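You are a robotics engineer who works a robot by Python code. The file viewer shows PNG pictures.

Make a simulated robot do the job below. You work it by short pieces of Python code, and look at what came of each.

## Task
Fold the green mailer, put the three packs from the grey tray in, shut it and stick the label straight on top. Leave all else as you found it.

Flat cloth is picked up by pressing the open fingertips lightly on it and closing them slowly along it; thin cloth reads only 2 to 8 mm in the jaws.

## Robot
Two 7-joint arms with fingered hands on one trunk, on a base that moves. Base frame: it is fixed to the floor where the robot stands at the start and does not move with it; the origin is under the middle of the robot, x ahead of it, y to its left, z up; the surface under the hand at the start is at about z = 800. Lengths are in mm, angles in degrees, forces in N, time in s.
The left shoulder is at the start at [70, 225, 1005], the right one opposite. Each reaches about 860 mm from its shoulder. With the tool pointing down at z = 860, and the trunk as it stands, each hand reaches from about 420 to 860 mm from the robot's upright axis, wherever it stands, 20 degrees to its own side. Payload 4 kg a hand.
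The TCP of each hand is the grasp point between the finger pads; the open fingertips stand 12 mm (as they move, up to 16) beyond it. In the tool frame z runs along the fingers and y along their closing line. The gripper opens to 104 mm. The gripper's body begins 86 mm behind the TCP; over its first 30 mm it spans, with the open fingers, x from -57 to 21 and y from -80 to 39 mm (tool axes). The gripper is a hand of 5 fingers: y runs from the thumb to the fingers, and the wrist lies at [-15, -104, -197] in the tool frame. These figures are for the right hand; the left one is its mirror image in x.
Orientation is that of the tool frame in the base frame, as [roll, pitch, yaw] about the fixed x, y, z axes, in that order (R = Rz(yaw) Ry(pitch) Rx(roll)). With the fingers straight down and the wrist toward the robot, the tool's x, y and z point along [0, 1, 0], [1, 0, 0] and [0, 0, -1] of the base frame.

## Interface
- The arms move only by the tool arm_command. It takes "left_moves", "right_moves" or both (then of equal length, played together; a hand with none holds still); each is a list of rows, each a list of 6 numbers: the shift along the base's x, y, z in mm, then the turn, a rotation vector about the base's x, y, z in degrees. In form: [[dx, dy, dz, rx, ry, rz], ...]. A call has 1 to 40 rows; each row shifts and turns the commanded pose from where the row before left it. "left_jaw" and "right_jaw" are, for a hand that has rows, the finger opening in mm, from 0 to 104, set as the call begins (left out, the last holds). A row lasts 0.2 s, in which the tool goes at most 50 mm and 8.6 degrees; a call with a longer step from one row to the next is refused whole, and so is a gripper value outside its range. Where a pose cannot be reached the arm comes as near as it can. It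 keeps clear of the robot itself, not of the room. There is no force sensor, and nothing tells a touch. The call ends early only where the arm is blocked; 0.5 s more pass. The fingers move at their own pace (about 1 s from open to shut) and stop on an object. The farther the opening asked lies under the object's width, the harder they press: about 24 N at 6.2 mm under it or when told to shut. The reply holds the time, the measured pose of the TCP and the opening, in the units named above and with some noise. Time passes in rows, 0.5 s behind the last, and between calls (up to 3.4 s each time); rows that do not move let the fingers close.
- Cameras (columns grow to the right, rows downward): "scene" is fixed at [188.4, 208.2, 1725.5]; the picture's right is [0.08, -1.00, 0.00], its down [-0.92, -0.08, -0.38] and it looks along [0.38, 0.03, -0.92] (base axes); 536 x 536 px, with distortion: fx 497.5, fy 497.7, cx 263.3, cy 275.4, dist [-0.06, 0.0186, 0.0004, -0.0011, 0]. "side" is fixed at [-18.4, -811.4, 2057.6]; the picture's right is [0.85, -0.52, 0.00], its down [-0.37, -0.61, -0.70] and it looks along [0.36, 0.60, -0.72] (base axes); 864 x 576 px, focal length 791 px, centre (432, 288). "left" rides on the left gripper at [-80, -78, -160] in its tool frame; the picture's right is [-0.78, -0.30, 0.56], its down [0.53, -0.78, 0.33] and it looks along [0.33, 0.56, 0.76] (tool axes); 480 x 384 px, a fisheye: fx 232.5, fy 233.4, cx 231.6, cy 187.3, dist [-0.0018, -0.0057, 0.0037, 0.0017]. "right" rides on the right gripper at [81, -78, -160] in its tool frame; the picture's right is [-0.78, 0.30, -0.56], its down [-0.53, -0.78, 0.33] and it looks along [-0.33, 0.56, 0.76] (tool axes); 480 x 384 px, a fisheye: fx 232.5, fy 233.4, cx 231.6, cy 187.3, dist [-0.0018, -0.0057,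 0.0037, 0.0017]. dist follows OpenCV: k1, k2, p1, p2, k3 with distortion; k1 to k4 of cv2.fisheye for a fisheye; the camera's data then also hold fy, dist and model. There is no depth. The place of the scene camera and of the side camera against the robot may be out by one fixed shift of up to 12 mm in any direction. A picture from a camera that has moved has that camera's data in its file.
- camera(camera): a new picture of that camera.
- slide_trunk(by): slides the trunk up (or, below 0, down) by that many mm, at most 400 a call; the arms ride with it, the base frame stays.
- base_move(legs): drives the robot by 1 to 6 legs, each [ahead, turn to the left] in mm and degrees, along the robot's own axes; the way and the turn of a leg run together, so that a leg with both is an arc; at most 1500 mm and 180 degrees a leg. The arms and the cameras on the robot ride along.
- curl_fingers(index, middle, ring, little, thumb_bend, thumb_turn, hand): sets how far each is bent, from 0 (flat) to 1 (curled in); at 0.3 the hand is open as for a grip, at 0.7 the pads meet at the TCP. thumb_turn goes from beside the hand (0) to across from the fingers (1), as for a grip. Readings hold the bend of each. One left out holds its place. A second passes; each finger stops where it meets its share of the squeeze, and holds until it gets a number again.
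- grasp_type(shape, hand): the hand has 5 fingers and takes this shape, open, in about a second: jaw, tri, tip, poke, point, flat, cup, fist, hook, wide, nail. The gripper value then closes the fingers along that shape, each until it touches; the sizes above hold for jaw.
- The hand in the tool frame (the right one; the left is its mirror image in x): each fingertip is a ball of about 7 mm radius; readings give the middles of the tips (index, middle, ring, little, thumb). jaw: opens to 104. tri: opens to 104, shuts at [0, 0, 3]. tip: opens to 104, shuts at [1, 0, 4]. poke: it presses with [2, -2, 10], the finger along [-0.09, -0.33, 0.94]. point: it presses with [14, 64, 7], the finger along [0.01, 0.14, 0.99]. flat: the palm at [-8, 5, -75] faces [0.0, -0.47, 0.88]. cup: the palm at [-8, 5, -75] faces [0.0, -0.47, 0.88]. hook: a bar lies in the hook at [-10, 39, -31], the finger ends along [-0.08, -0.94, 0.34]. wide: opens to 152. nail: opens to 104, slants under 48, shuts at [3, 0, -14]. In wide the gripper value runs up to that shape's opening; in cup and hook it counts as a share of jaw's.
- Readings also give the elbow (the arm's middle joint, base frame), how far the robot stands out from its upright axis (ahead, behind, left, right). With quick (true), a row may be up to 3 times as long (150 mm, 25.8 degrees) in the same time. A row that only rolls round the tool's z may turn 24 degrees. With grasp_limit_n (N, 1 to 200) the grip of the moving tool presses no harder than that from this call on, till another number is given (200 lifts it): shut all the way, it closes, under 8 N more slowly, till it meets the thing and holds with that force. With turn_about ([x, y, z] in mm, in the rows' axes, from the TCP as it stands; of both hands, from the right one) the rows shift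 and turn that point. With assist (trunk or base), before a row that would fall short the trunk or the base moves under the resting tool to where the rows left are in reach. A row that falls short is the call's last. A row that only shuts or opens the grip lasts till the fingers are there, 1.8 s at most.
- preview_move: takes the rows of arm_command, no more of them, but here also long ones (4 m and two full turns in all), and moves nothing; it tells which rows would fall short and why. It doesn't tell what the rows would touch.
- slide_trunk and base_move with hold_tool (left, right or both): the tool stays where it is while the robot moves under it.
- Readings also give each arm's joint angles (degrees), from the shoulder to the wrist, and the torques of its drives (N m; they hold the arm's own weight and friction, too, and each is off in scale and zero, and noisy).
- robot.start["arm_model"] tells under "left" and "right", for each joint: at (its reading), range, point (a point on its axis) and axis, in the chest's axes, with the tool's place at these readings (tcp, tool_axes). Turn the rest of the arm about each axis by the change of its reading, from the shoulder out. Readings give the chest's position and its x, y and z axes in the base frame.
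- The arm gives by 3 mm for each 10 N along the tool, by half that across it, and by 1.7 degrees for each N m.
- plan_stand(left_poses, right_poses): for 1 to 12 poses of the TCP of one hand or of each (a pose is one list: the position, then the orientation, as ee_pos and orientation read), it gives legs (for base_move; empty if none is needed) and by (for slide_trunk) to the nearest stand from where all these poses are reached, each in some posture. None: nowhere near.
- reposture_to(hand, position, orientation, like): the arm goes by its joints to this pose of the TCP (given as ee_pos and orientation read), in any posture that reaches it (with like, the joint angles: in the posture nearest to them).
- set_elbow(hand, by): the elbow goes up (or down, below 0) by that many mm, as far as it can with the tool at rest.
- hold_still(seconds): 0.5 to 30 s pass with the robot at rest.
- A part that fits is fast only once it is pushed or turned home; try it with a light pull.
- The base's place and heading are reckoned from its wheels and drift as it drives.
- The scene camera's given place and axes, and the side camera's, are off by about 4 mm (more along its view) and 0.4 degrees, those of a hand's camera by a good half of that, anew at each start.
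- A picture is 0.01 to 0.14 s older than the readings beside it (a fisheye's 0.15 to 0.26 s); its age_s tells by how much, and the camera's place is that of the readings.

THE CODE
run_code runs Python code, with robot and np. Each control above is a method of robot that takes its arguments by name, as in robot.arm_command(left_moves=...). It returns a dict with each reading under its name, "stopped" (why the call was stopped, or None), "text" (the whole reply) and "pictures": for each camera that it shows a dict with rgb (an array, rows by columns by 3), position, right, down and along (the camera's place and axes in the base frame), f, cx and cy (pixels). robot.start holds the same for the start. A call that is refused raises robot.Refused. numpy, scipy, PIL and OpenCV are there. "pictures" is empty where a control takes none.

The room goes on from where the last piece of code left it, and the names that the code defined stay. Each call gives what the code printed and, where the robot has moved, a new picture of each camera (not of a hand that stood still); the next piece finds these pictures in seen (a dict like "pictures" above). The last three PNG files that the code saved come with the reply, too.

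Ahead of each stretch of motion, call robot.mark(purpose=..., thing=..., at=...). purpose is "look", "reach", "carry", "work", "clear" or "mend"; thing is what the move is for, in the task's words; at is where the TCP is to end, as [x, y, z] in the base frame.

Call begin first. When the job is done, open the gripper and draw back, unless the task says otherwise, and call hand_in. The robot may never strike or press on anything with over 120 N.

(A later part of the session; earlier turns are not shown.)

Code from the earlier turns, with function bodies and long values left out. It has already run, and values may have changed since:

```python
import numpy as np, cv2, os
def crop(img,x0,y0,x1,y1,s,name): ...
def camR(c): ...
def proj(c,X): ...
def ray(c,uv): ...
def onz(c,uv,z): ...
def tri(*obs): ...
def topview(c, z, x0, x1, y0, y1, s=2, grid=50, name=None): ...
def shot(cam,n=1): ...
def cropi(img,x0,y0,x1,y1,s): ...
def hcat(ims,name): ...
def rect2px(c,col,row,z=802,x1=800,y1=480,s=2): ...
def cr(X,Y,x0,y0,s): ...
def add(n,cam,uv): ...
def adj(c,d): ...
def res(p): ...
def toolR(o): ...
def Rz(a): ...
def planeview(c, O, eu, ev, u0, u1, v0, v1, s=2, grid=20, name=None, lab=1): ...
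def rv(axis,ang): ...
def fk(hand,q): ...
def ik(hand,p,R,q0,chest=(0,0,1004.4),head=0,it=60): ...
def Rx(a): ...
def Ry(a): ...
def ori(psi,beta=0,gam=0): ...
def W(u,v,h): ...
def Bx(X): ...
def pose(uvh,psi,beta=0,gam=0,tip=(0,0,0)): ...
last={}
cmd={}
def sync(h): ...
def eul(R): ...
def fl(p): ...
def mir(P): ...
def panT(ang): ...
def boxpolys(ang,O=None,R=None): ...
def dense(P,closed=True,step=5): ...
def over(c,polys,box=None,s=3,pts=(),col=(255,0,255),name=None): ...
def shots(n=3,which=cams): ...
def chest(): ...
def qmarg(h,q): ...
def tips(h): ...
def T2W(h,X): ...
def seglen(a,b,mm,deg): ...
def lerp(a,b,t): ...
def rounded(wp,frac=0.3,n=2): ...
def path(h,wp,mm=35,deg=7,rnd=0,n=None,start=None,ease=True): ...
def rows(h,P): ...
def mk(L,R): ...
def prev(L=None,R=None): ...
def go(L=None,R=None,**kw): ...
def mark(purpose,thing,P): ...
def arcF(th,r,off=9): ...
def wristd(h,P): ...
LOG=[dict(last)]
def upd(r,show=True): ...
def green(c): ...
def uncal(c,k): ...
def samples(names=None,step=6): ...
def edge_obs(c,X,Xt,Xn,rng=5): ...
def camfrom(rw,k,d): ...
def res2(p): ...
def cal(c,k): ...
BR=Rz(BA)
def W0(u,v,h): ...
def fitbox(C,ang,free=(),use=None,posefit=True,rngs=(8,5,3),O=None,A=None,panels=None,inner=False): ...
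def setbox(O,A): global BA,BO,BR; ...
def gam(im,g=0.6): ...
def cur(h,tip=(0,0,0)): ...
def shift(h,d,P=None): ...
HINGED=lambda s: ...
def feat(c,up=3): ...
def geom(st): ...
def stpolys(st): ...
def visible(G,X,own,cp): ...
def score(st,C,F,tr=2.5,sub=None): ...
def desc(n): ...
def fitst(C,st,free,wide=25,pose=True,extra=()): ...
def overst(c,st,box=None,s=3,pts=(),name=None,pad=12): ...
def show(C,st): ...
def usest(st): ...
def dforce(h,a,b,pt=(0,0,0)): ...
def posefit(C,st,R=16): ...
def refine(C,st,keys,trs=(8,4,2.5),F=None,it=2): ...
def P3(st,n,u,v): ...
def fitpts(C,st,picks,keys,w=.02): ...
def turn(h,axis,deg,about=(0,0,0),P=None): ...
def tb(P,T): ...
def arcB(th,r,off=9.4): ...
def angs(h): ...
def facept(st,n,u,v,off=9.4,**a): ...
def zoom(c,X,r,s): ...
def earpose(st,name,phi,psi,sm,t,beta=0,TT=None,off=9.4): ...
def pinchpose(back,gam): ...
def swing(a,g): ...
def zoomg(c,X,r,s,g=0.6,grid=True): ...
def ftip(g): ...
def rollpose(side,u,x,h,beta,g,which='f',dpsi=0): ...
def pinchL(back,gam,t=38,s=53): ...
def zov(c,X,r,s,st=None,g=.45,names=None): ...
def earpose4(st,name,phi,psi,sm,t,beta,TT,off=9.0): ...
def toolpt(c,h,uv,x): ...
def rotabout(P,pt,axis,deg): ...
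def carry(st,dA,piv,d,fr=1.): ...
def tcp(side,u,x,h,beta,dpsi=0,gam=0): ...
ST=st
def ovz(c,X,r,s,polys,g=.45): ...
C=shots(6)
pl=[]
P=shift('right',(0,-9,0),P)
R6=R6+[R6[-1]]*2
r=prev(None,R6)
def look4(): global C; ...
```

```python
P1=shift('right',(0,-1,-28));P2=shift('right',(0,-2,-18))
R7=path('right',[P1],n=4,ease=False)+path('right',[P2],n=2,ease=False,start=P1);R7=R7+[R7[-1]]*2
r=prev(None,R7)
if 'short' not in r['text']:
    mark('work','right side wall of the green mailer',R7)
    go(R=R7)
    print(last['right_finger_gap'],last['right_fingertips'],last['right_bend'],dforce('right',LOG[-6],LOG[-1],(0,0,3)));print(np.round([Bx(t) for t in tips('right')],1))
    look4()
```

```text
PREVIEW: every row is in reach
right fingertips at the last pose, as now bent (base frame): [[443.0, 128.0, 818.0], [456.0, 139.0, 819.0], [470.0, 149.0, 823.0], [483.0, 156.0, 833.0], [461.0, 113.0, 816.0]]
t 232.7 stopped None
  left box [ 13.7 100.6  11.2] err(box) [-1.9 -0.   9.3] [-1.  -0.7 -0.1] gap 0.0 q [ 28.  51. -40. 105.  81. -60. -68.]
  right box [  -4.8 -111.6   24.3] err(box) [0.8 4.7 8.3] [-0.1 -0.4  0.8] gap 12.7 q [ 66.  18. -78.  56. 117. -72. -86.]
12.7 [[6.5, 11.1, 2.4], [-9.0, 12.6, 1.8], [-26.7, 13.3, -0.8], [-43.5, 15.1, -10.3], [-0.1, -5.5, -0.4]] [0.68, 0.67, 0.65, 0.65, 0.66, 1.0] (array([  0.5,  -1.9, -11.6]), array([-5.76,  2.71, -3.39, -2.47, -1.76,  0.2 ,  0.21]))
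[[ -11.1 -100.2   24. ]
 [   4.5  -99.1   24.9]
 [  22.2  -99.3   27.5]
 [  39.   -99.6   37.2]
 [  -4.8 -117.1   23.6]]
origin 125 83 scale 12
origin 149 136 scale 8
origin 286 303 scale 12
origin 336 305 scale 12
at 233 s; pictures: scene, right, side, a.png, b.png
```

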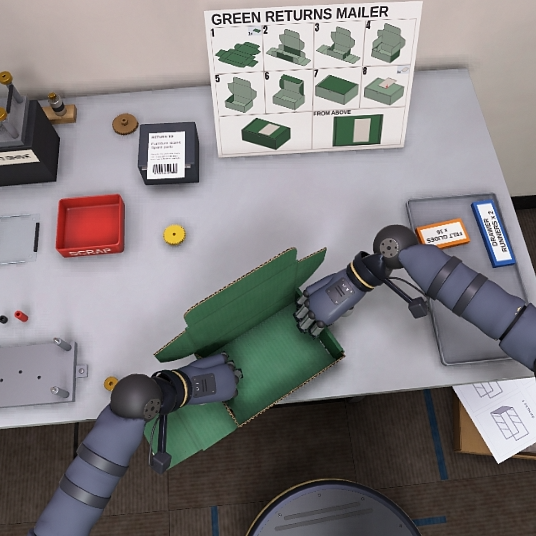

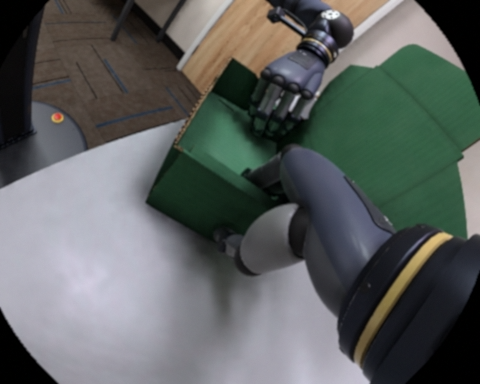

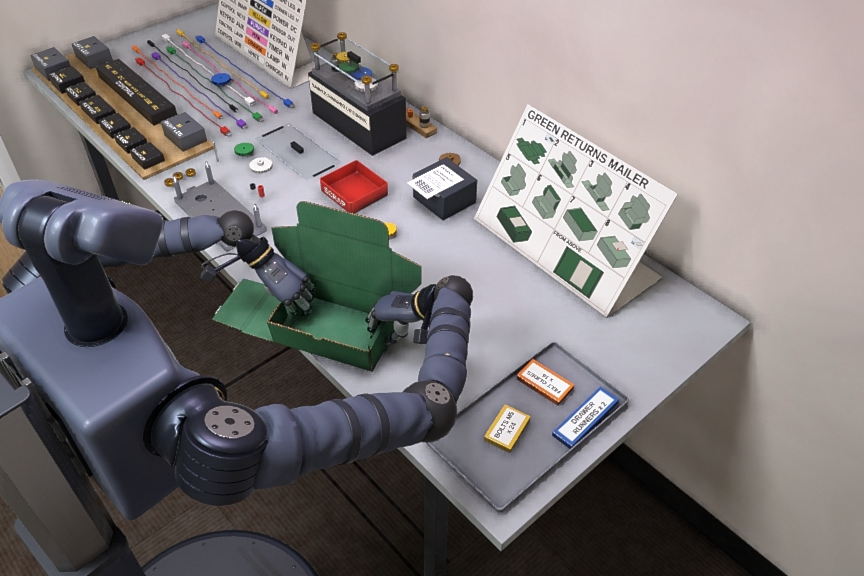

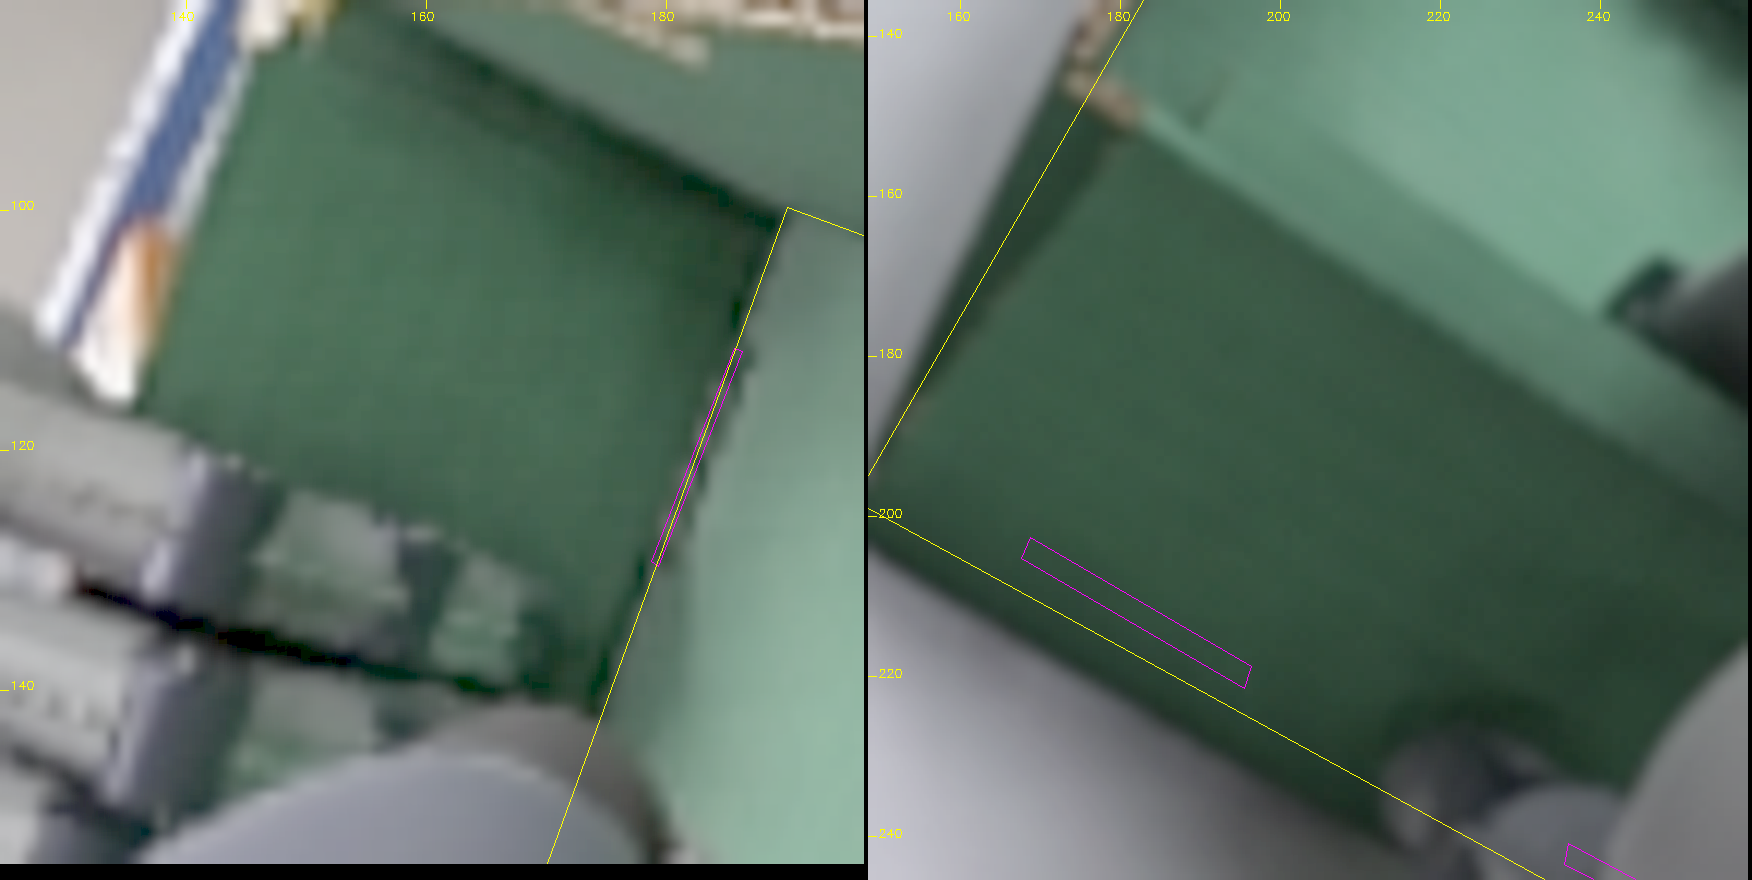

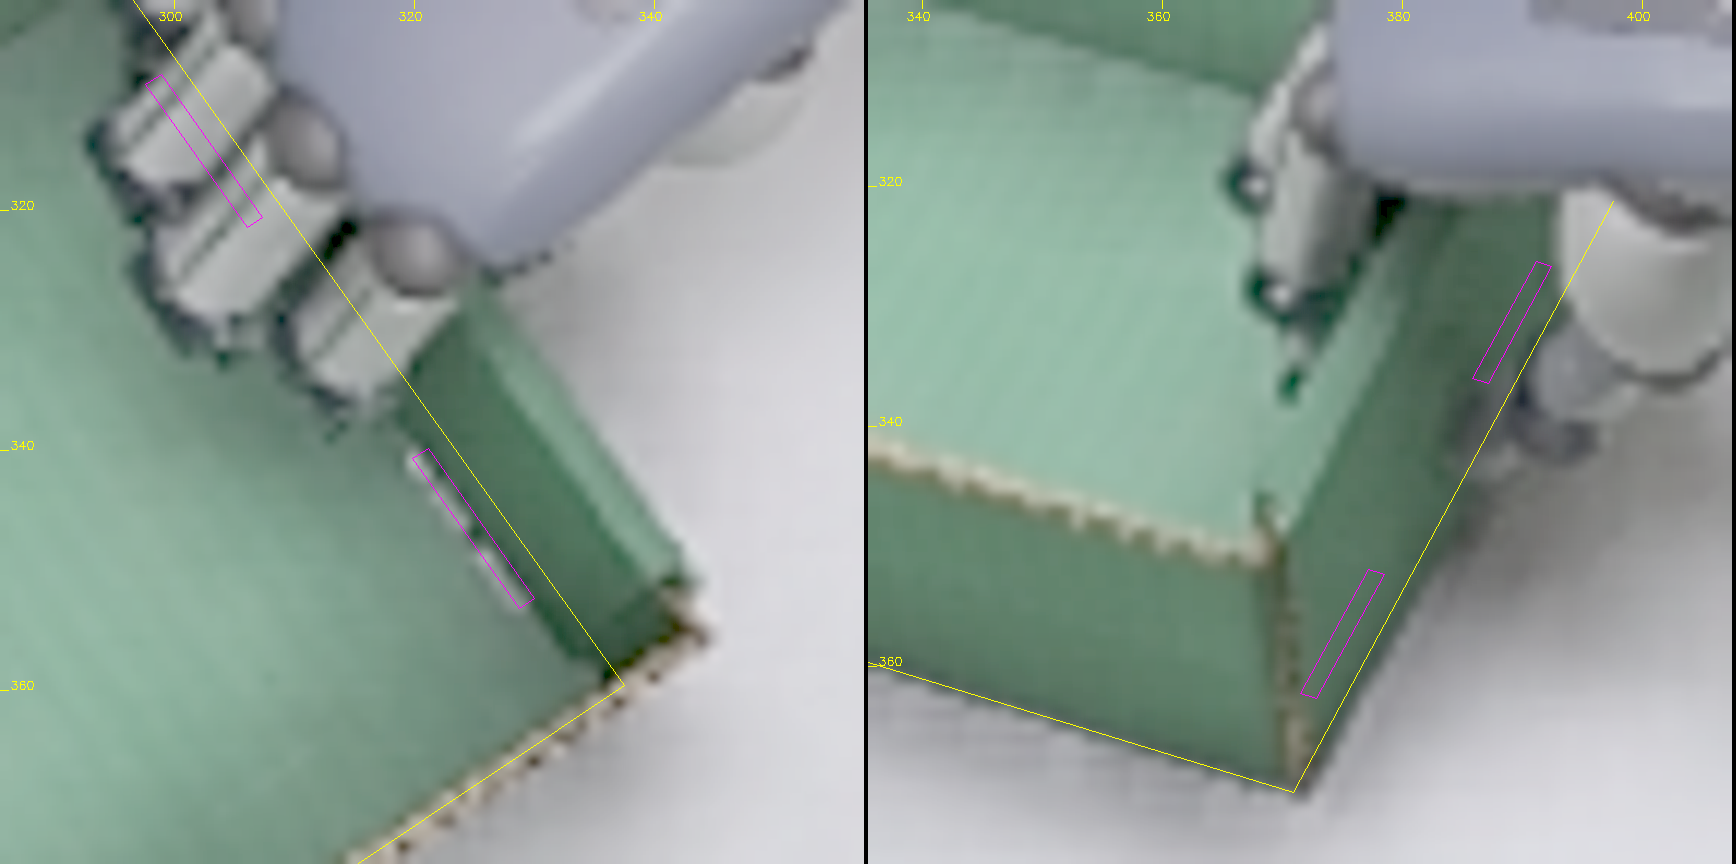

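```python
P1=shift('right',(0,7,6))
R8=[cmd['right']]+path('right',[P1],n=2,ease=False)+[P1]
r=prev(None,R8)
if 'short' not in r['text']:
    mark('work','right side wall of the green mailer',R8)
    go(R=R8,right_jaw=24)
    print(last['right_finger_gap'],last['right_fingertips'],last['right_bend'],dforce('right',LOG[-7],LOG[-1],(0,0,3)));print(np.round([Bx(t) for t in tips('right')],1))
    look4()
```

```text
PREVIEW: every row is in reach
right fingertips at the last pose, as now bent (base frame): [[439.0, 131.0, 824.0], [451.0, 143.0, 825.0], [465.0, 153.0, 828.0], [478.0, 162.0, 838.0], [455.0, 121.0, 824.0]]
t 234.6 stopped None
  left box [ 14.  100.3  11.2] err(box) [-1.7 -0.3  9.3] [-1.  -0.7 -0.2] gap 0.0 q [ 28.  51. -40. 105.  81. -60. -68.]
  right box [  -6.6 -108.2   21.4] err(box) [-1.1  1.2 -0.6] [-0.1 -0.1 -0. ] gap 24.2 q [ 65.  18. -78.  58. 116. -71. -84.]
24.2 [[7.3, 17.2, 3.0], [-9.7, 17.7, 4.6], [-27.1, 18.4, -1.3], [-41.4, 21.1, -11.4], [-0.3, -13.3, 0.9]] [0.63, 0.62, 0.63, 0.61, 0.61, 1.0] (array([ 0.9,  0.1, -0.2]), array([ 0.12, -0.2 ,  0.47, -0.06, -0.14,  0.18,  0.01]))
[[ -13.3  -90.5   21.7]
 [   3.7  -90.3   20.1]
 [  21.1  -91.3   26. ]
 [  35.5  -91.    36.3]
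 [  -6.8 -121.    18. ]]
origin 124 83 scale 12
origin 152 140 scale 8
origin 286 303 scale 12
origin 336 305 scale 12
at 235 s; pictures: scene, right, side, a.png, b.png
```

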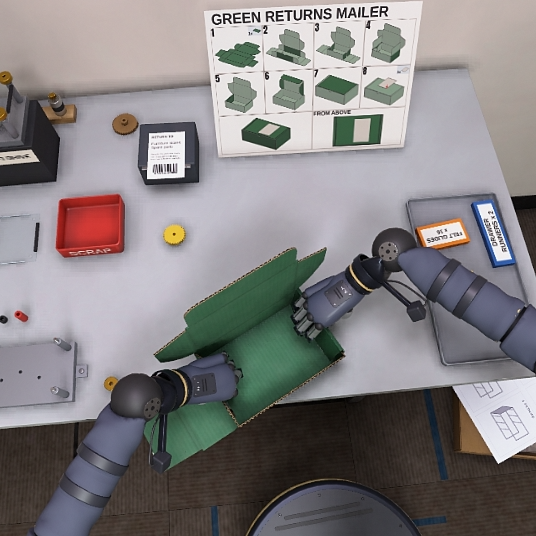

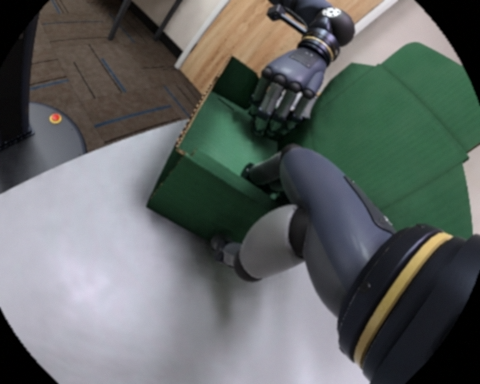

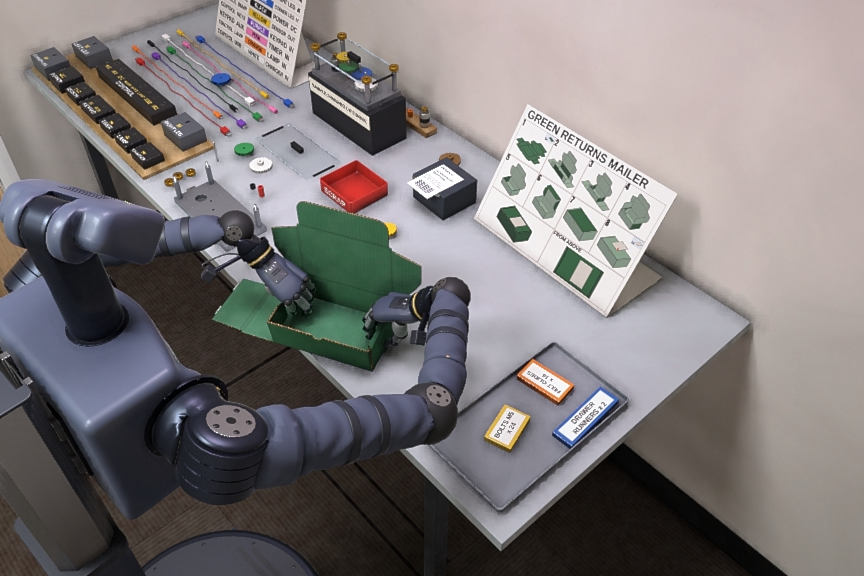

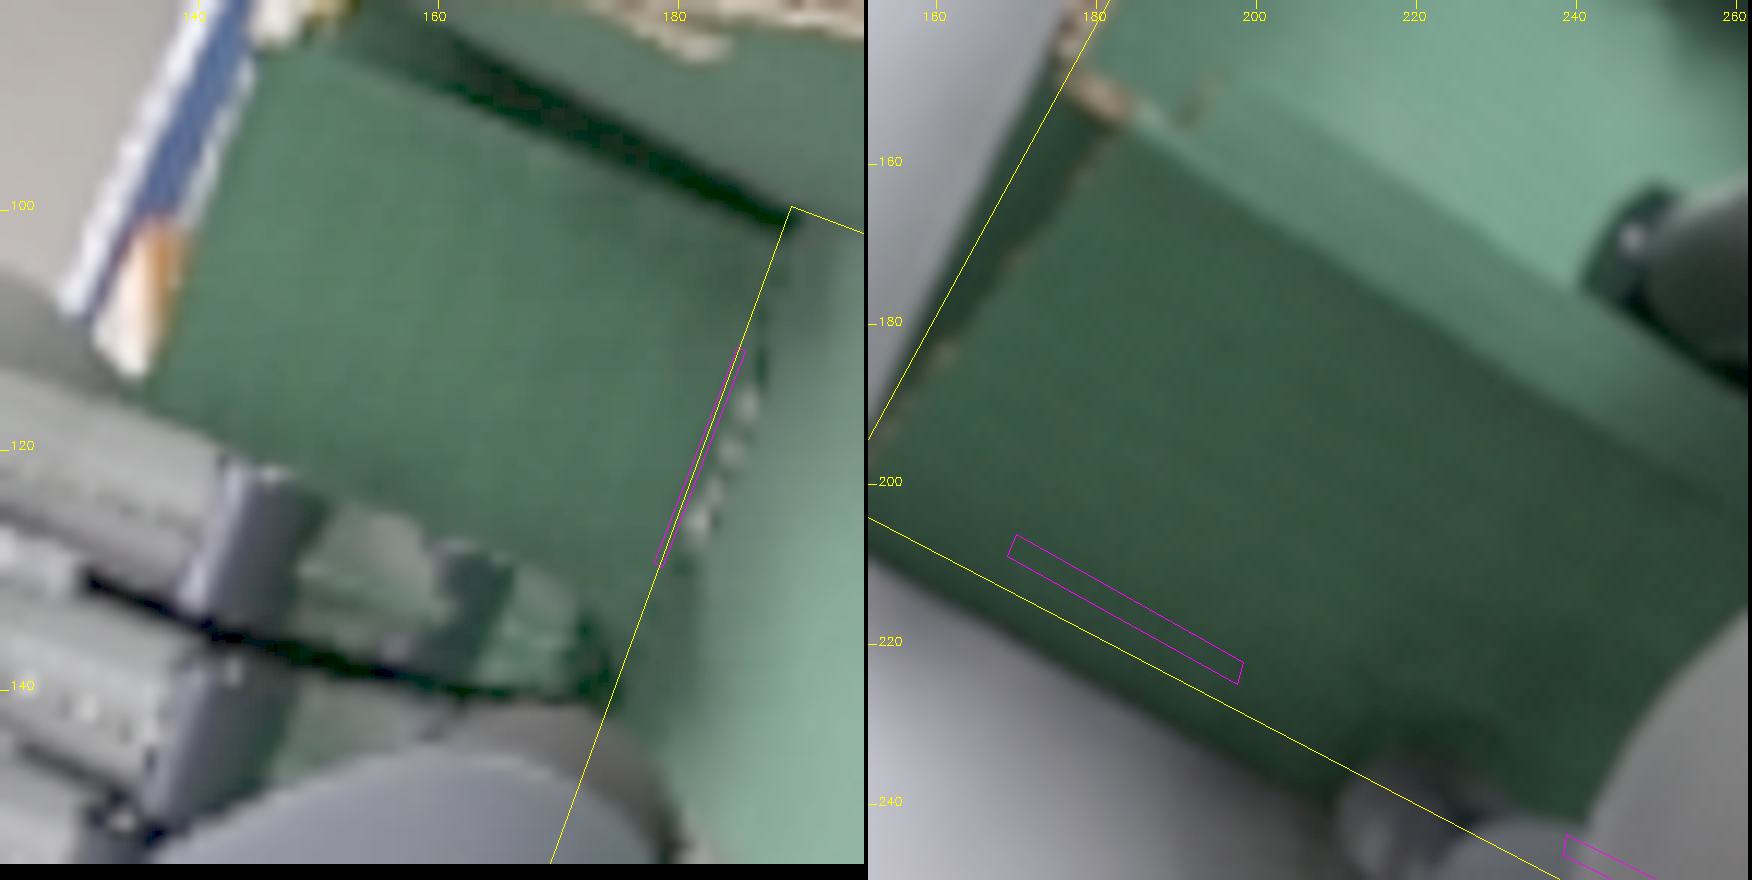

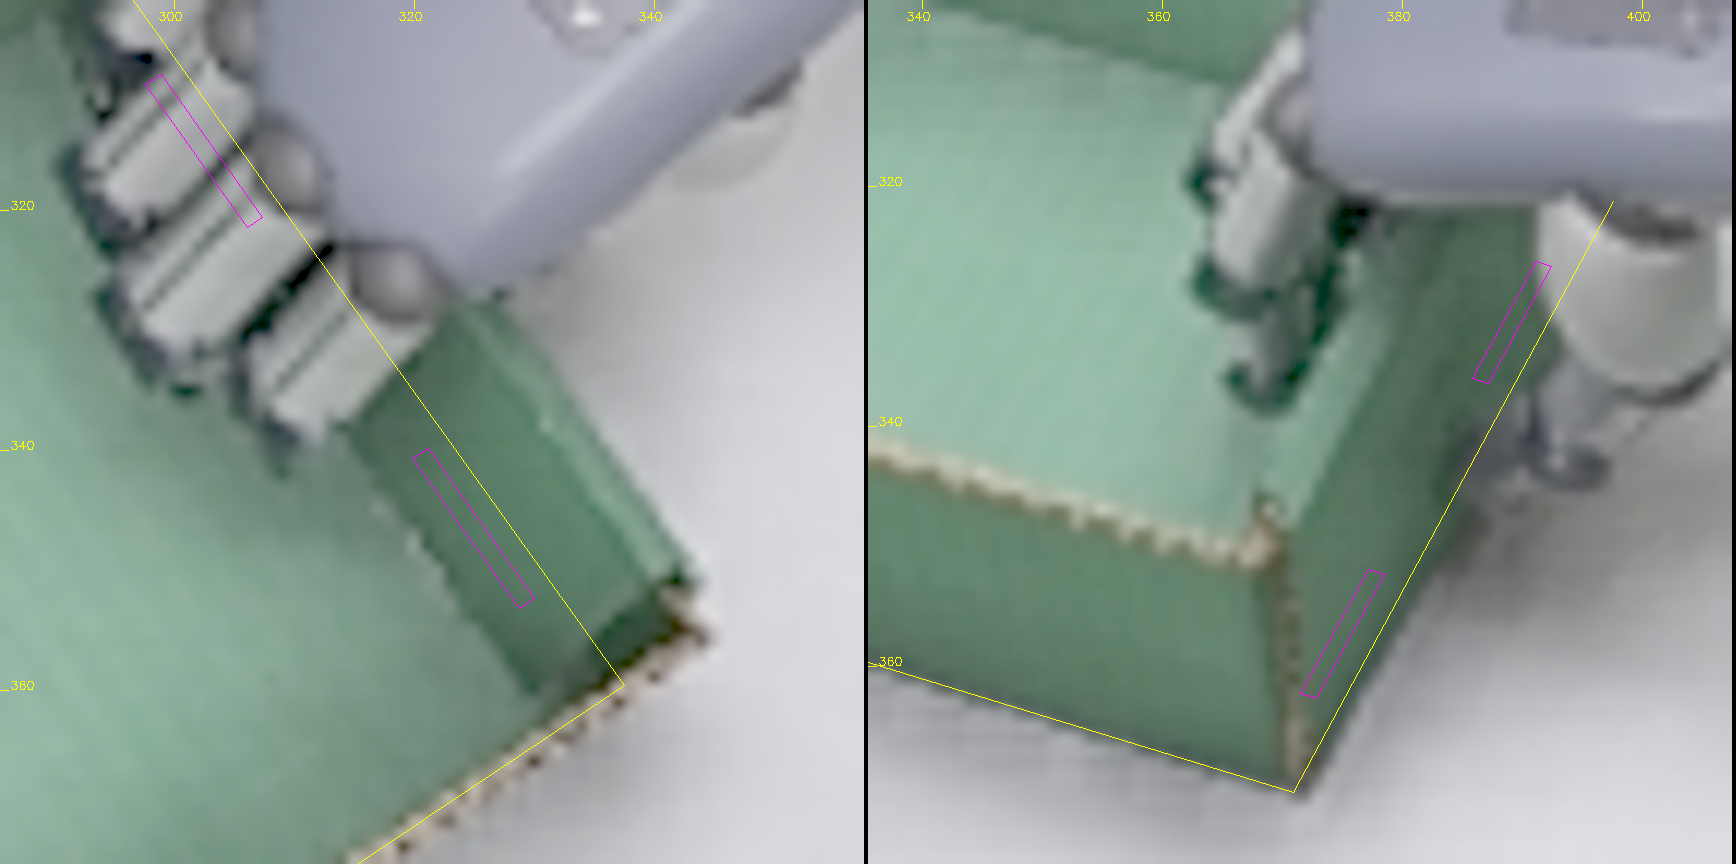

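```python
P1=shift('right',(0,-3,0));P2=shift('right',(0,-4,-20))
R7=[P1,P1,P1]+path('right',[P2],n=3,ease=False,start=P1);R7=R7+[R7[-1]]
r=prev(None,R7)
if 'short' not in r['text']:
    mark('work','right side wall of the green mailer',R7)
    go(R=R7,right_jaw=0)
    print(last['right_finger_gap'],last['right_fingertips'],last['right_bend'],dforce('right',LOG[-2],LOG[-1],(0,0,3)));print(np.round([Bx(t) for t in tips('right')],1))
    look4()
```

```text
PREVIEW: every row is in reach
right fingertips at the last pose, as now bent (base frame): [[438.0, 133.0, 805.0], [451.0, 144.0, 804.0], [465.0, 153.0, 809.0], [477.0, 163.0, 820.0], [461.0, 113.0, 802.0]]
t 236.1 stopped None
  left box [ 13.5 100.7  11.3] err(box) [-2.1  0.1  9.4] [-0.8 -0.8 -0.1] gap 0.0 q [ 28.  51. -40. 105.  81. -60. -68.]
  right box [  -5.2 -112.1   16.6] err(box) [ 0.3  1.3 14.6] [ 0.2 -0.9  0.3] gap 14.8 q [ 64.  17. -77.  56. 116. -71. -86.]
14.8 [[6.9, 10.7, 3.1], [-10.8, 12.1, 3.4], [-26.9, 14.3, -0.7], [-41.8, 16.4, -12.0], [1.4, -6.9, -0.4]] [0.69, 0.67, 0.65, 0.65, 0.65, 1.0] (array([  1.8,   1.8, -23.4]), array([-10.94,   1.1 ,  -7.39,  -3.34,  -2.81,   0.51,  -0.05]))
[[ -11.8 -100.8   15.6]
 [   5.9  -99.8   15.7]
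 [  22.   -98.9   20.2]
 [  36.8  -99.5   31.8]
 [  -6.8 -118.9   15.6]]
origin 124 83 scale 12
origin 155 132 scale 8
origin 286 303 scale 12
origin 336 305 scale 12
at 236 s; pictures: scene, right, side, a.png, b.png
```

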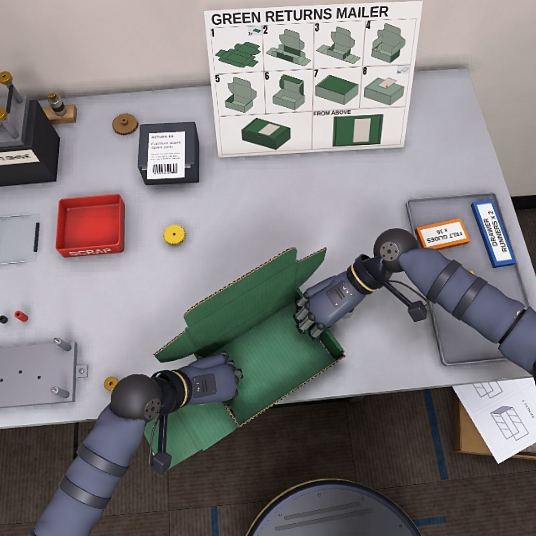

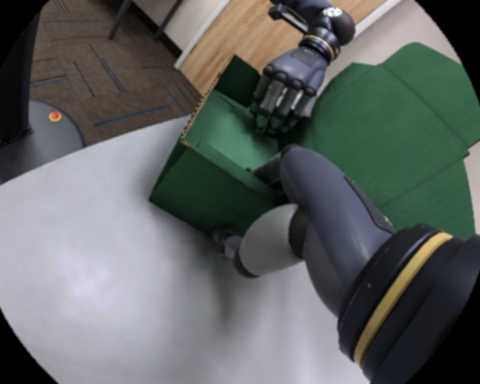

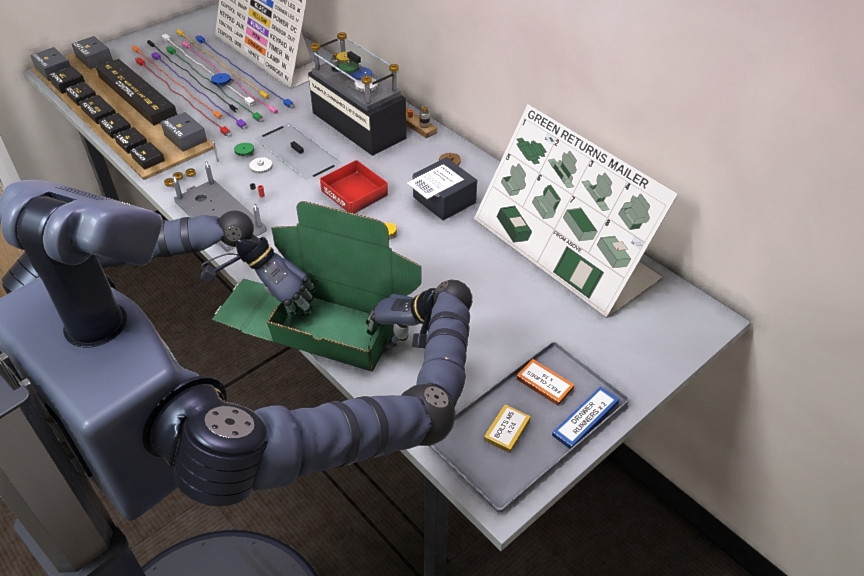

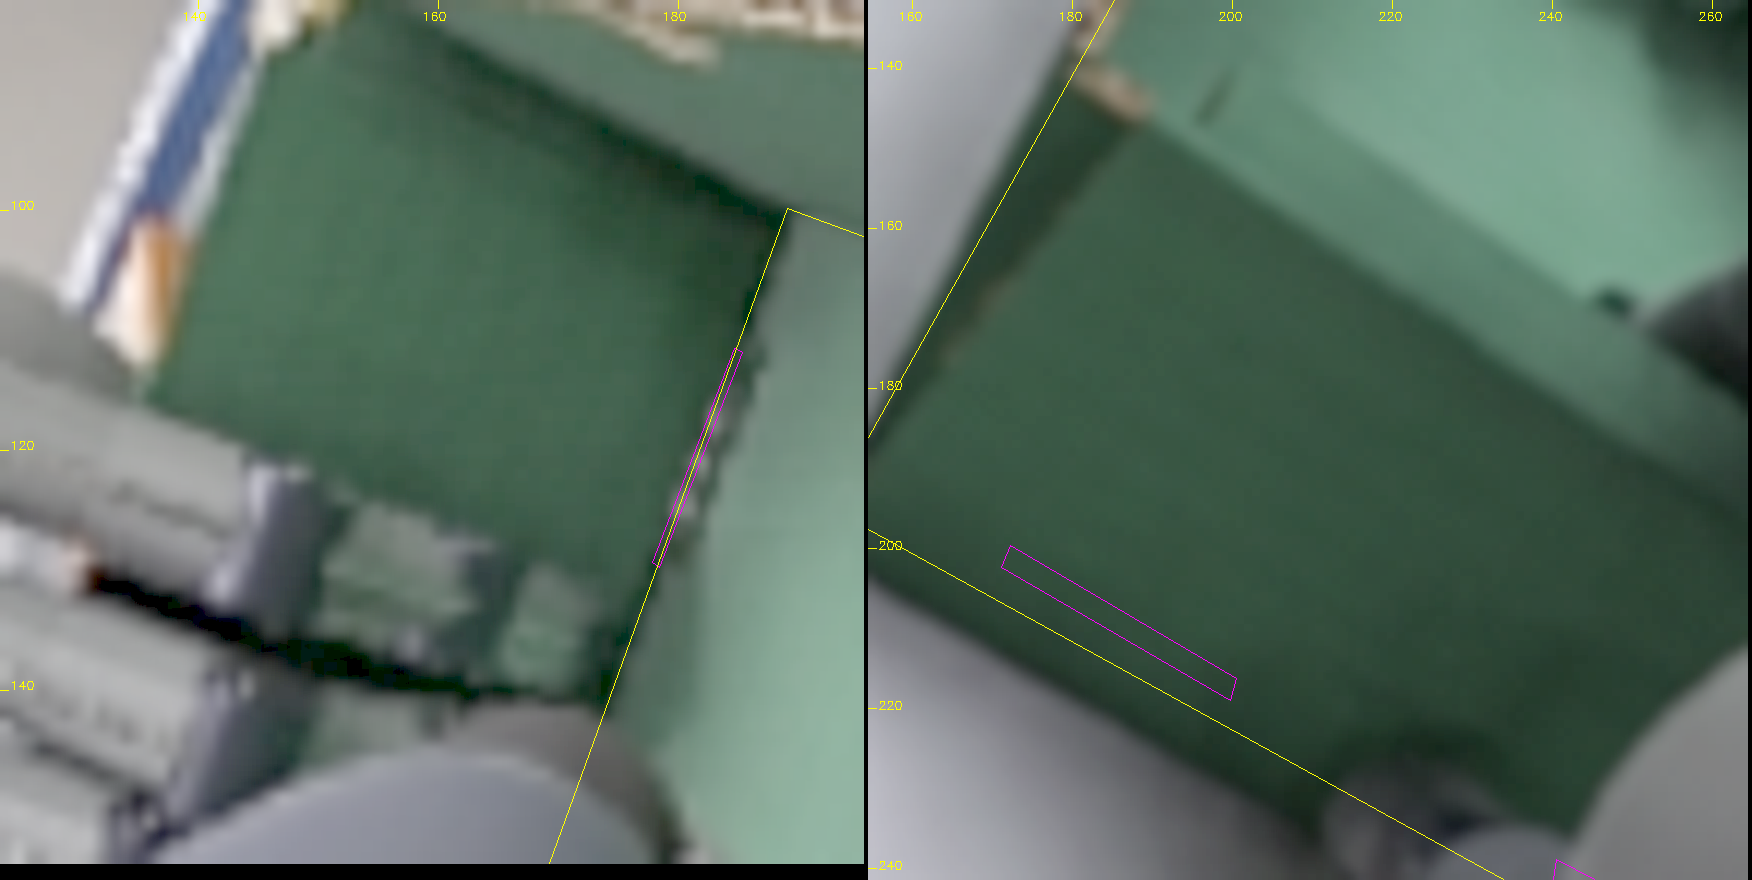

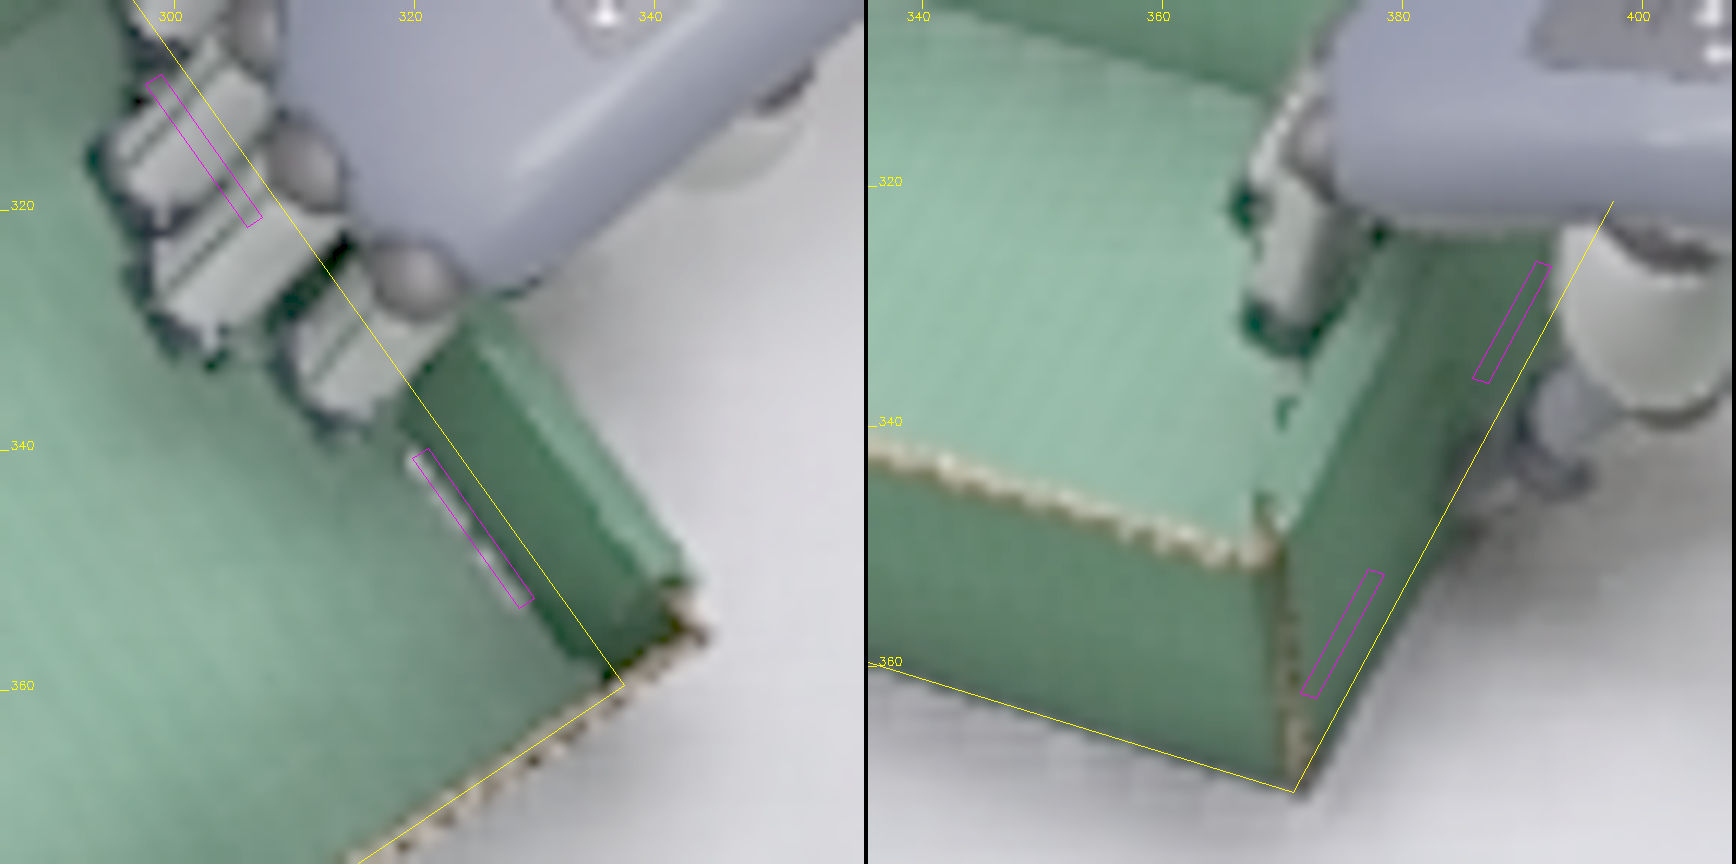

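```python
ST=fitst(C,{**ST,'outR':90,'topR':85,'inR':95,'efR':90},['front','back'],wide=4);usest(ST)
def caps(a,b,r,n=5,r2=None): return [(np.array(a)*(1-t)+np.array(b)*t,r+((r2 or r)-r)*t) for t in np.linspace(0,1,n)]
def body():
    S=[]
    for x in (10,-10,-28,-46): S+=caps((x,32,-73),(x*.7-5,-45,-135),13,7,18)
    S+=caps((-15,-55,-145),(-15,-104,-197),35,3,45)+caps((0,-25,-80),(0,-38,-48),19,3,14)
    S+=[(np.array((81,-78,-165)),28)]+caps((81,-85,-175),(10,-90,-190),12,4)
    return S
def pinchR():
    S=body()
    for x,dz in [(8,0),(-10,0),(-28,-3),(-44,-13)]: S+=caps((x,35,-73),(x,40,-24+dz),11,5,10)+caps((x,40,-24+dz),(x,27,-4+dz),9,3)+caps((x,27,-4+dz),(x,11,3+dz),8,3)
    S+=caps((0,-38,-48),(0,-25,-12),12,4,10)+caps((0,-25,-12),(0,-7,0),9,3,7)
    return S
def pokeR():
    S=body()+caps((10,30,-73),(2.6,.3,3.4),11,9,7)
    for x in (-10,-28,-46): S+=caps((x,30,-73),(x,15,-26),11,5,10)+caps((x,15,-26),(x,-10,-32),9,3)
    S+=caps((0,-38,-48),(0,-25,-22),12,4,10)
    return S
def place(S,P,left=False):
    c=np.array([s[0] for s in S],float)*(np.array([-1,1,1]) if left else 1);return P[0]+c@P[1].T,np.array([s[1] for s in S])
def clear(A,B):
    d=np.linalg.norm(A[0][:,None]-B[0][None],axis=2)-A[1][:,None]-B[1][None];return d.min()
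PR=(np.array(last['right_ee_pos']),toolR(last['right_orientation']))
SR=place(pinchR(),PR)
PK=(-2.6,.3,3.4)
res=[]
for psi in (-20,-30,-40,-50,-60):
  for beta in (30,38,46):
    for gam in (-10,0,10,20):
        P=pose((-54,-105.5,82),psi,beta,gam,PK);A=place(pokeR(),P,True)
        q,e1,e2,_=ik('left',P[0],P[1],last['left_joint angles'],last['chest position'],last['robot x, y, heading'][2])
        fd=BR.T@P[1]@np.array([.09,-.33,.94])
        res.append((psi,beta,gam,round(clear(A,SR),1),round(e1,1),round(e2,1),qmarg('left',q),round(np.degrees(np.arccos(-fd[2]))),np.round(fd,2),wristd('left',[P])[0]))
for x in res:
    if x[3]>2 and x[4]<1: print(x)
```

```text
{'x': 388.0, 'y': 214.4, 'z': 802.4, 'A': 38.3, 'front': 86.8, 'efL': 88.0, 'efR': 90.0, 'pitch': 0.0, 'roll': 0.0, 'back': 90.0, 'lid': 0.0, 'tuck': 2.0, 'outL': 0.0, 'outR': 90.0, 'dustL': 0.0, 'dustR': -2.5, 'ebR': 90.0, 'ebL': 122.0, 'topR': 85.0, 'inR': 95.0} start-frame [-42.1  62.6  -0. ]
(-20, 30, -10, np.float64(14.7), np.float64(0.0), np.float64(0.0), (24, 2), 11, array([ 0.15, -0.13, -0.98]), np.float64(367.0))
(-20, 30, 0, np.float64(18.4), np.float64(0.0), np.float64(0.0), (21, 2), 12, array([ 0.2 ,  0.02, -0.98]), np.float64(384.0))
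(-20, 30, 10, np.float64(20.7), np.float64(0.0), np.float64(0.0), (18, 2), 18, array([ 0.25,  0.18, -0.95]), np.float64(408.0))
(-20, 30, 20, np.float64(22.0), np.float64(0.0), np.float64(0.0), (13, 2), 25, array([ 0.27,  0.33, -0.9 ]), np.float64(437.0))
(-20, 38, -10, np.float64(18.0), np.float64(0.0), np.float64(0.0), (23, 2), 19, array([ 0.27, -0.18, -0.94]), np.float64(373.0))
(-20, 38, 0, np.float64(22.0), np.float64(0.0), np.float64(0.0), (21, 2), 19, array([ 0.33, -0.02, -0.94]), np.float64(390.0))
(-20, 38, 10, np.float64(23.0), np.float64(0.0), np.float64(0.0), (18, 2), 23, array([ 0.37,  0.13, -0.92]), np.float64(413.0))
(-20, 38, 20, np.float64(23.0), np.float64(0.0), np.float64(0.0), (15, 2), 29, array([ 0.39,  0.29, -0.87]), np.float64(442.0))
(-20, 46, -10, np.float64(21.2), np.float64(0.0), np.float64(0.0), (20, 2), 27, array([ 0.4 , -0.22, -0.89]), np.float64(384.0))
(-20, 46, 0, np.float64(23.0), np.float64(0.0), np.float64(0.0), (21, 2), 27, array([ 0.45, -0.07, -0.89]), np.float64(400.0))
(-20, 46, 10, np.float64(23.0), np.float64(0.0), np.float64(0.0), (18, 2), 30, array([ 0.49,  0.09, -0.87]), np.float64(423.0))
(-20, 46, 20, np.float64(23.0), np.float64(0.0), np.float64(0.0), (15, 2), 34, array([ 0.5 ,  0.25, -0.83]), np.float64(452.0))
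(-30, 30, -10, np.float64(9.3), np.float64(0.0), np.float64(0.0), (24, 4), 11, array([ 0.12, -0.16, -0.98]), np.float64(357.0))
(-30, 30, 0, np.float64(13.9), np.float64(0.0), np.float64(0.0), (25, 2), 12, array([ 0.2 , -0.01, -0.98]), np.float64(367.0))
(-30, 30, 10, np.float64(18.5), np.float64(0.0), np.float64(0.0), (22, 2), 18, array([ 0.27,  0.13, -0.95]), np.float64(385.0))
(-30, 30, 20, np.float64(21.6), np.float64(0.0), np.float64(0.0), (18, 2), 25, array([ 0.32,  0.28, -0.9 ]), np.float64(410.0))
(-30, 38, -10, np.float64(12.6), np.float64(0.0), np.float64(0.0), (24, 2), 19, array([ 0.24, -0.22, -0.94]), np.float64(362.0))
(-30, 38, 0, np.float64(17.4), np.float64(0.0), np.float64(0.0), (24, 2), 19, array([ 0.32, -0.08, -0.94]), np.float64(371.0))
(-30, 38, 10, np.float64(22.2), np.float64(0.0), np.float64(0.0), (22, 2), 23, array([ 0.39,  0.07, -0.92]), np.float64(389.0))
(-30, 38, 20, np.float64(23.0), np.float64(0.0), np.float64(0.0), (19, 2), 29, array([ 0.43,  0.22, -0.87]), np.float64(414.0))
(-30, 46, -10, np.float64(15.8), np.float64(0.0), np.float64(0.0), (18, 2), 27, array([ 0.35, -0.29, -0.89]), np.float64(372.0))
(-30, 46, 0, np.float64(20.8), np.float64(0.0), np.float64(0.0), (21, 2), 27, array([ 0.43, -0.15, -0.89]), np.float64(381.0))
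(-30, 46, 10, np.float64(23.0), np.float64(0.0), np.float64(0.0), (21, 2), 30, array([ 0.49,  0.01, -0.87]), np.float64(399.0))
(-30, 46, 20, np.float64(23.0), np.float64(0.0), np.float64(0.0), (19, 2), 34, array([ 0.54,  0.16, -0.83]), np.float64(423.0))
(-40, 30, -10, np.float64(4.1), np.float64(0.0), np.float64(0.0), (24, 4), 11, array([ 0.09, -0.18, -0.98]), np.float64(355.0))
(-40, 30, 0, np.float64(9.6), np.float64(0.0), np.float64(0.0), (24, 4), 12, array([ 0.2 , -0.05, -0.98]), np.float64(357.0))
(-40, 30, 10, np.float64(15.1), np.float64(0.0), np.float64(0.0), (26, 2), 18, array([ 0.29,  0.08, -0.95]), np.float64(368.0))
(-40, 30, 20, np.float64(20.4), np.float64(0.0), np.float64(0.0), (23, 2), 25, array([ 0.37,  0.22, -0.9 ]), np.float64(386.0))
(-40, 38, -10, np.float64(7.3), np.float64(0.0), np.float64(0.0), (25, 4), 19, array([ 0.2 , -0.26, -0.94]), np.float64(359.0))
(-40, 38, 0, np.float64(12.9), np.float64(0.0), np.float64(0.0), (25, 4), 19, array([ 0.3 , -0.14, -0.94]), np.float64(360.0))
(-40, 38, 10, np.float64(18.3), np.float64(0.0), np.float64(0.0), (24, 2), 23, array([ 0.39, -0.  , -0.92]), np.float64(371.0))
(-40, 38, 20, np.float64(23.0), np.float64(0.0), np.float64(0.0), (22, 2), 29, array([ 0.46,  0.14, -0.87]), np.float64(390.0))
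(-40, 46, -10, np.float64(10.3), np.float64(0.0), np.float64(0.0), (23, 2), 27, array([ 0.3 , -0.35, -0.89]), np.float64(369.0))
(-40, 46, 0, np.float64(16.0), np.float64(0.0), np.float64(0.0), (20, 2), 27, array([ 0.4 , -0.22, -0.89]), np.float64(370.0))
(-40, 46, 10, np.float64(21.5), np.float64(0.0), np.float64(0.0), (21, 2), 30, array([ 0.49, -0.08, -0.87]), np.float64(380.0))
(-40, 46, 20, np.float64(23.0), np.float64(0.0), np.float64(0.0), (21, 2), 34, array([ 0.56,  0.06, -0.83]), np.float64(399.0))
(-50, 30, 0, np.float64(5.7), np.float64(0.0), np.float64(0.0), (24, 4), 12, array([ 0.19, -0.08, -0.98]), np.float64(355.0))
(-50, 30, 10, np.float64(11.9), np.float64(0.0), np.float64(0.0), (24, 4), 18, array([ 0.3 ,  0.03, -0.95]), np.float64(358.0))
(-50, 30, 20, np.float64(17.8), np.float64(0.0), np.float64(0.0), (26, 2), 25, array([ 0.4 ,  0.15, -0.9 ]), np.float64(369.0))
(-50, 38, -10, np.float64(2.2), np.float64(0.0), np.float64(0.0), (26, 4), 19, array([ 0.15, -0.29, -0.94]), np.float64(364.0))
(-50, 38, 0, np.float64(8.5), np.float64(0.0), np.float64(0.0), (24, 4), 19, array([ 0.27, -0.19, -0.94]), np.float64(358.0))
(-50, 38, 10, np.float64(14.6), np.float64(0.0), np.float64(0.0), (25, 4), 23, array([ 0.39, -0.07, -0.92]), np.float64(360.0))
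(-50, 38, 20, np.float64(20.5), np.float64(0.0), np.float64(0.0), (24, 2), 29, array([ 0.48,  0.06, -0.87]), np.float64(371.0))
(-50, 46, -10, np.float64(4.9), np.float64(0.0), np.float64(0.0), (28, 4), 27, array([ 0.23, -0.39, -0.89]), np.float64(374.0))
(-50, 46, 0, np.float64(11.2), np.float64(0.0), np.float64(0.0), (25, 2), 27, array([ 0.36, -0.28, -0.89]), np.float64(367.0))
(-50, 46, 10, np.float64(17.3), np.float64(0.0), np.float64(0.0), (21, 2), 30, array([ 0.47, -0.16, -0.87]), np.float64(369.0))
(-50, 46, 20, np.float64(23.0), np.float64(0.0), np.float64(0.0), (20, 2), 34, array([ 0.56, -0.03, -0.83]), np.float64(381.0))
(-60, 30, 0, np.float64(2.2), np.float64(0.0), np.float64(0.0), (25, 4), 12, array([ 0.17, -0.11, -0.98]), np.float64(361.0))
(-60, 30, 10, np.float64(8.9), np.float64(0.0), np.float64(0.0), (24, 4), 18, array([ 0.3 , -0.02, -0.95]), np.float64(355.0))
(-60, 30, 20, np.float64(14.9), np.float64(0.0), np.float64(0.0), (25, 4), 25, array([ 0.42,  0.08, -0.9 ]), np.float64(358.0))
(-60, 38, 0, np.float64(4.1), np.float64(0.0), np.float64(0.0), (26, 4), 19, array([ 0.24, -0.23, -0.94]), np.float64(364.0))
(-60, 38, 10, np.float64(11.0), np.float64(0.0), np.float64(0.0), (24, 4), 23, array([ 0.37, -0.13, -0.92]), np.float64(358.0))
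(-60, 38, 20, np.float64(17.6), np.float64(0.0), np.float64(0.0), (25, 4), 29, array([ 0.48, -0.03, -0.87]), np.float64(361.0))
(-60, 46, 0, np.float64(6.2), np.float64(0.0), np.float64(0.0), (28, 4), 27, array([ 0.3 , -0.34, -0.89]), np.float64(373.0))
(-60, 46, 10, np.float64(13.2), np.float64(0.0), np.float64(0.0), (27, 4), 30, array([ 0.43, -0.24, -0.87]), np.float64(367.0))
(-60, 46, 20, np.float64(19.5), np.float64(0.0), np.float64(0.0), (21, 2), 34, array([ 0.54, -0.13, -0.83]), np.float64(371.0))
at 236 s; pictures: none, as the robot has not moved
```

```python
print(angs('left'))
LP=lambda u,v,h: pose((u,v,h),-33,31,2,PK)
P1=shift('left',(-3,0,100));P2=pose((-62,-45,128),-36,30,3,PK)
L8=[shift('left',(0,0,8))]+path('left',[P1,P2],mm=36,deg=8.3,rnd=.3,start=shift('left',(0,0,8)))
for P in L8:
    A=place(pinchR(),P,True);B=np.array([Bx(x) for x in A[0]])
    print(np.round(Bx(P[0])),round(clear(A,SR)),'umax',round((B[:,0]+A[1]).max()),'hmin',round((B[:,2]-A[1]).min()))
r=prev(L8,None)
```

```text
[-115.4   -0.1   16.5]
[ 17. 101.  10.] 110 umax 69 hmin -3
[ 16. 101.  27.] 112 umax 68 hmin 13
[ 15. 100.  60.] 120 umax 66 hmin 47
[ 7. 87. 86.] 118 umax 49 hmin 73
[-0. 73. 97.] 112 umax 44 hmin 85
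[ -8.  60. 105.] 102 umax 39 hmin 94
[-15.  46. 110.] 92 umax 32 hmin 100
[-22.  33. 116.] 83 umax 27 hmin 106
[-30.  19. 118.] 73 umax 21 hmin 109
[-37.   6. 121.] 64 umax 14 hmin 112
[-44.  -8. 124.] 57 umax 6 hmin 114
[-51. -22. 127.] 53 umax -2 hmin 116
[-59. -35. 130.] 50 umax -11 hmin 118
[-62. -42. 131.] 49 umax -15 hmin 119
PREVIEW: every row is in reach
left fingertips at the last pose, as now bent (base frame): [[360.0, 137.0, 932.0], [377.0, 157.0, 935.0], [362.0, 170.0, 934.0], [357.0, 184.0, 948.0], [369.0, 145.0, 940.0]]
at 236 s; pictures: scene, side
```

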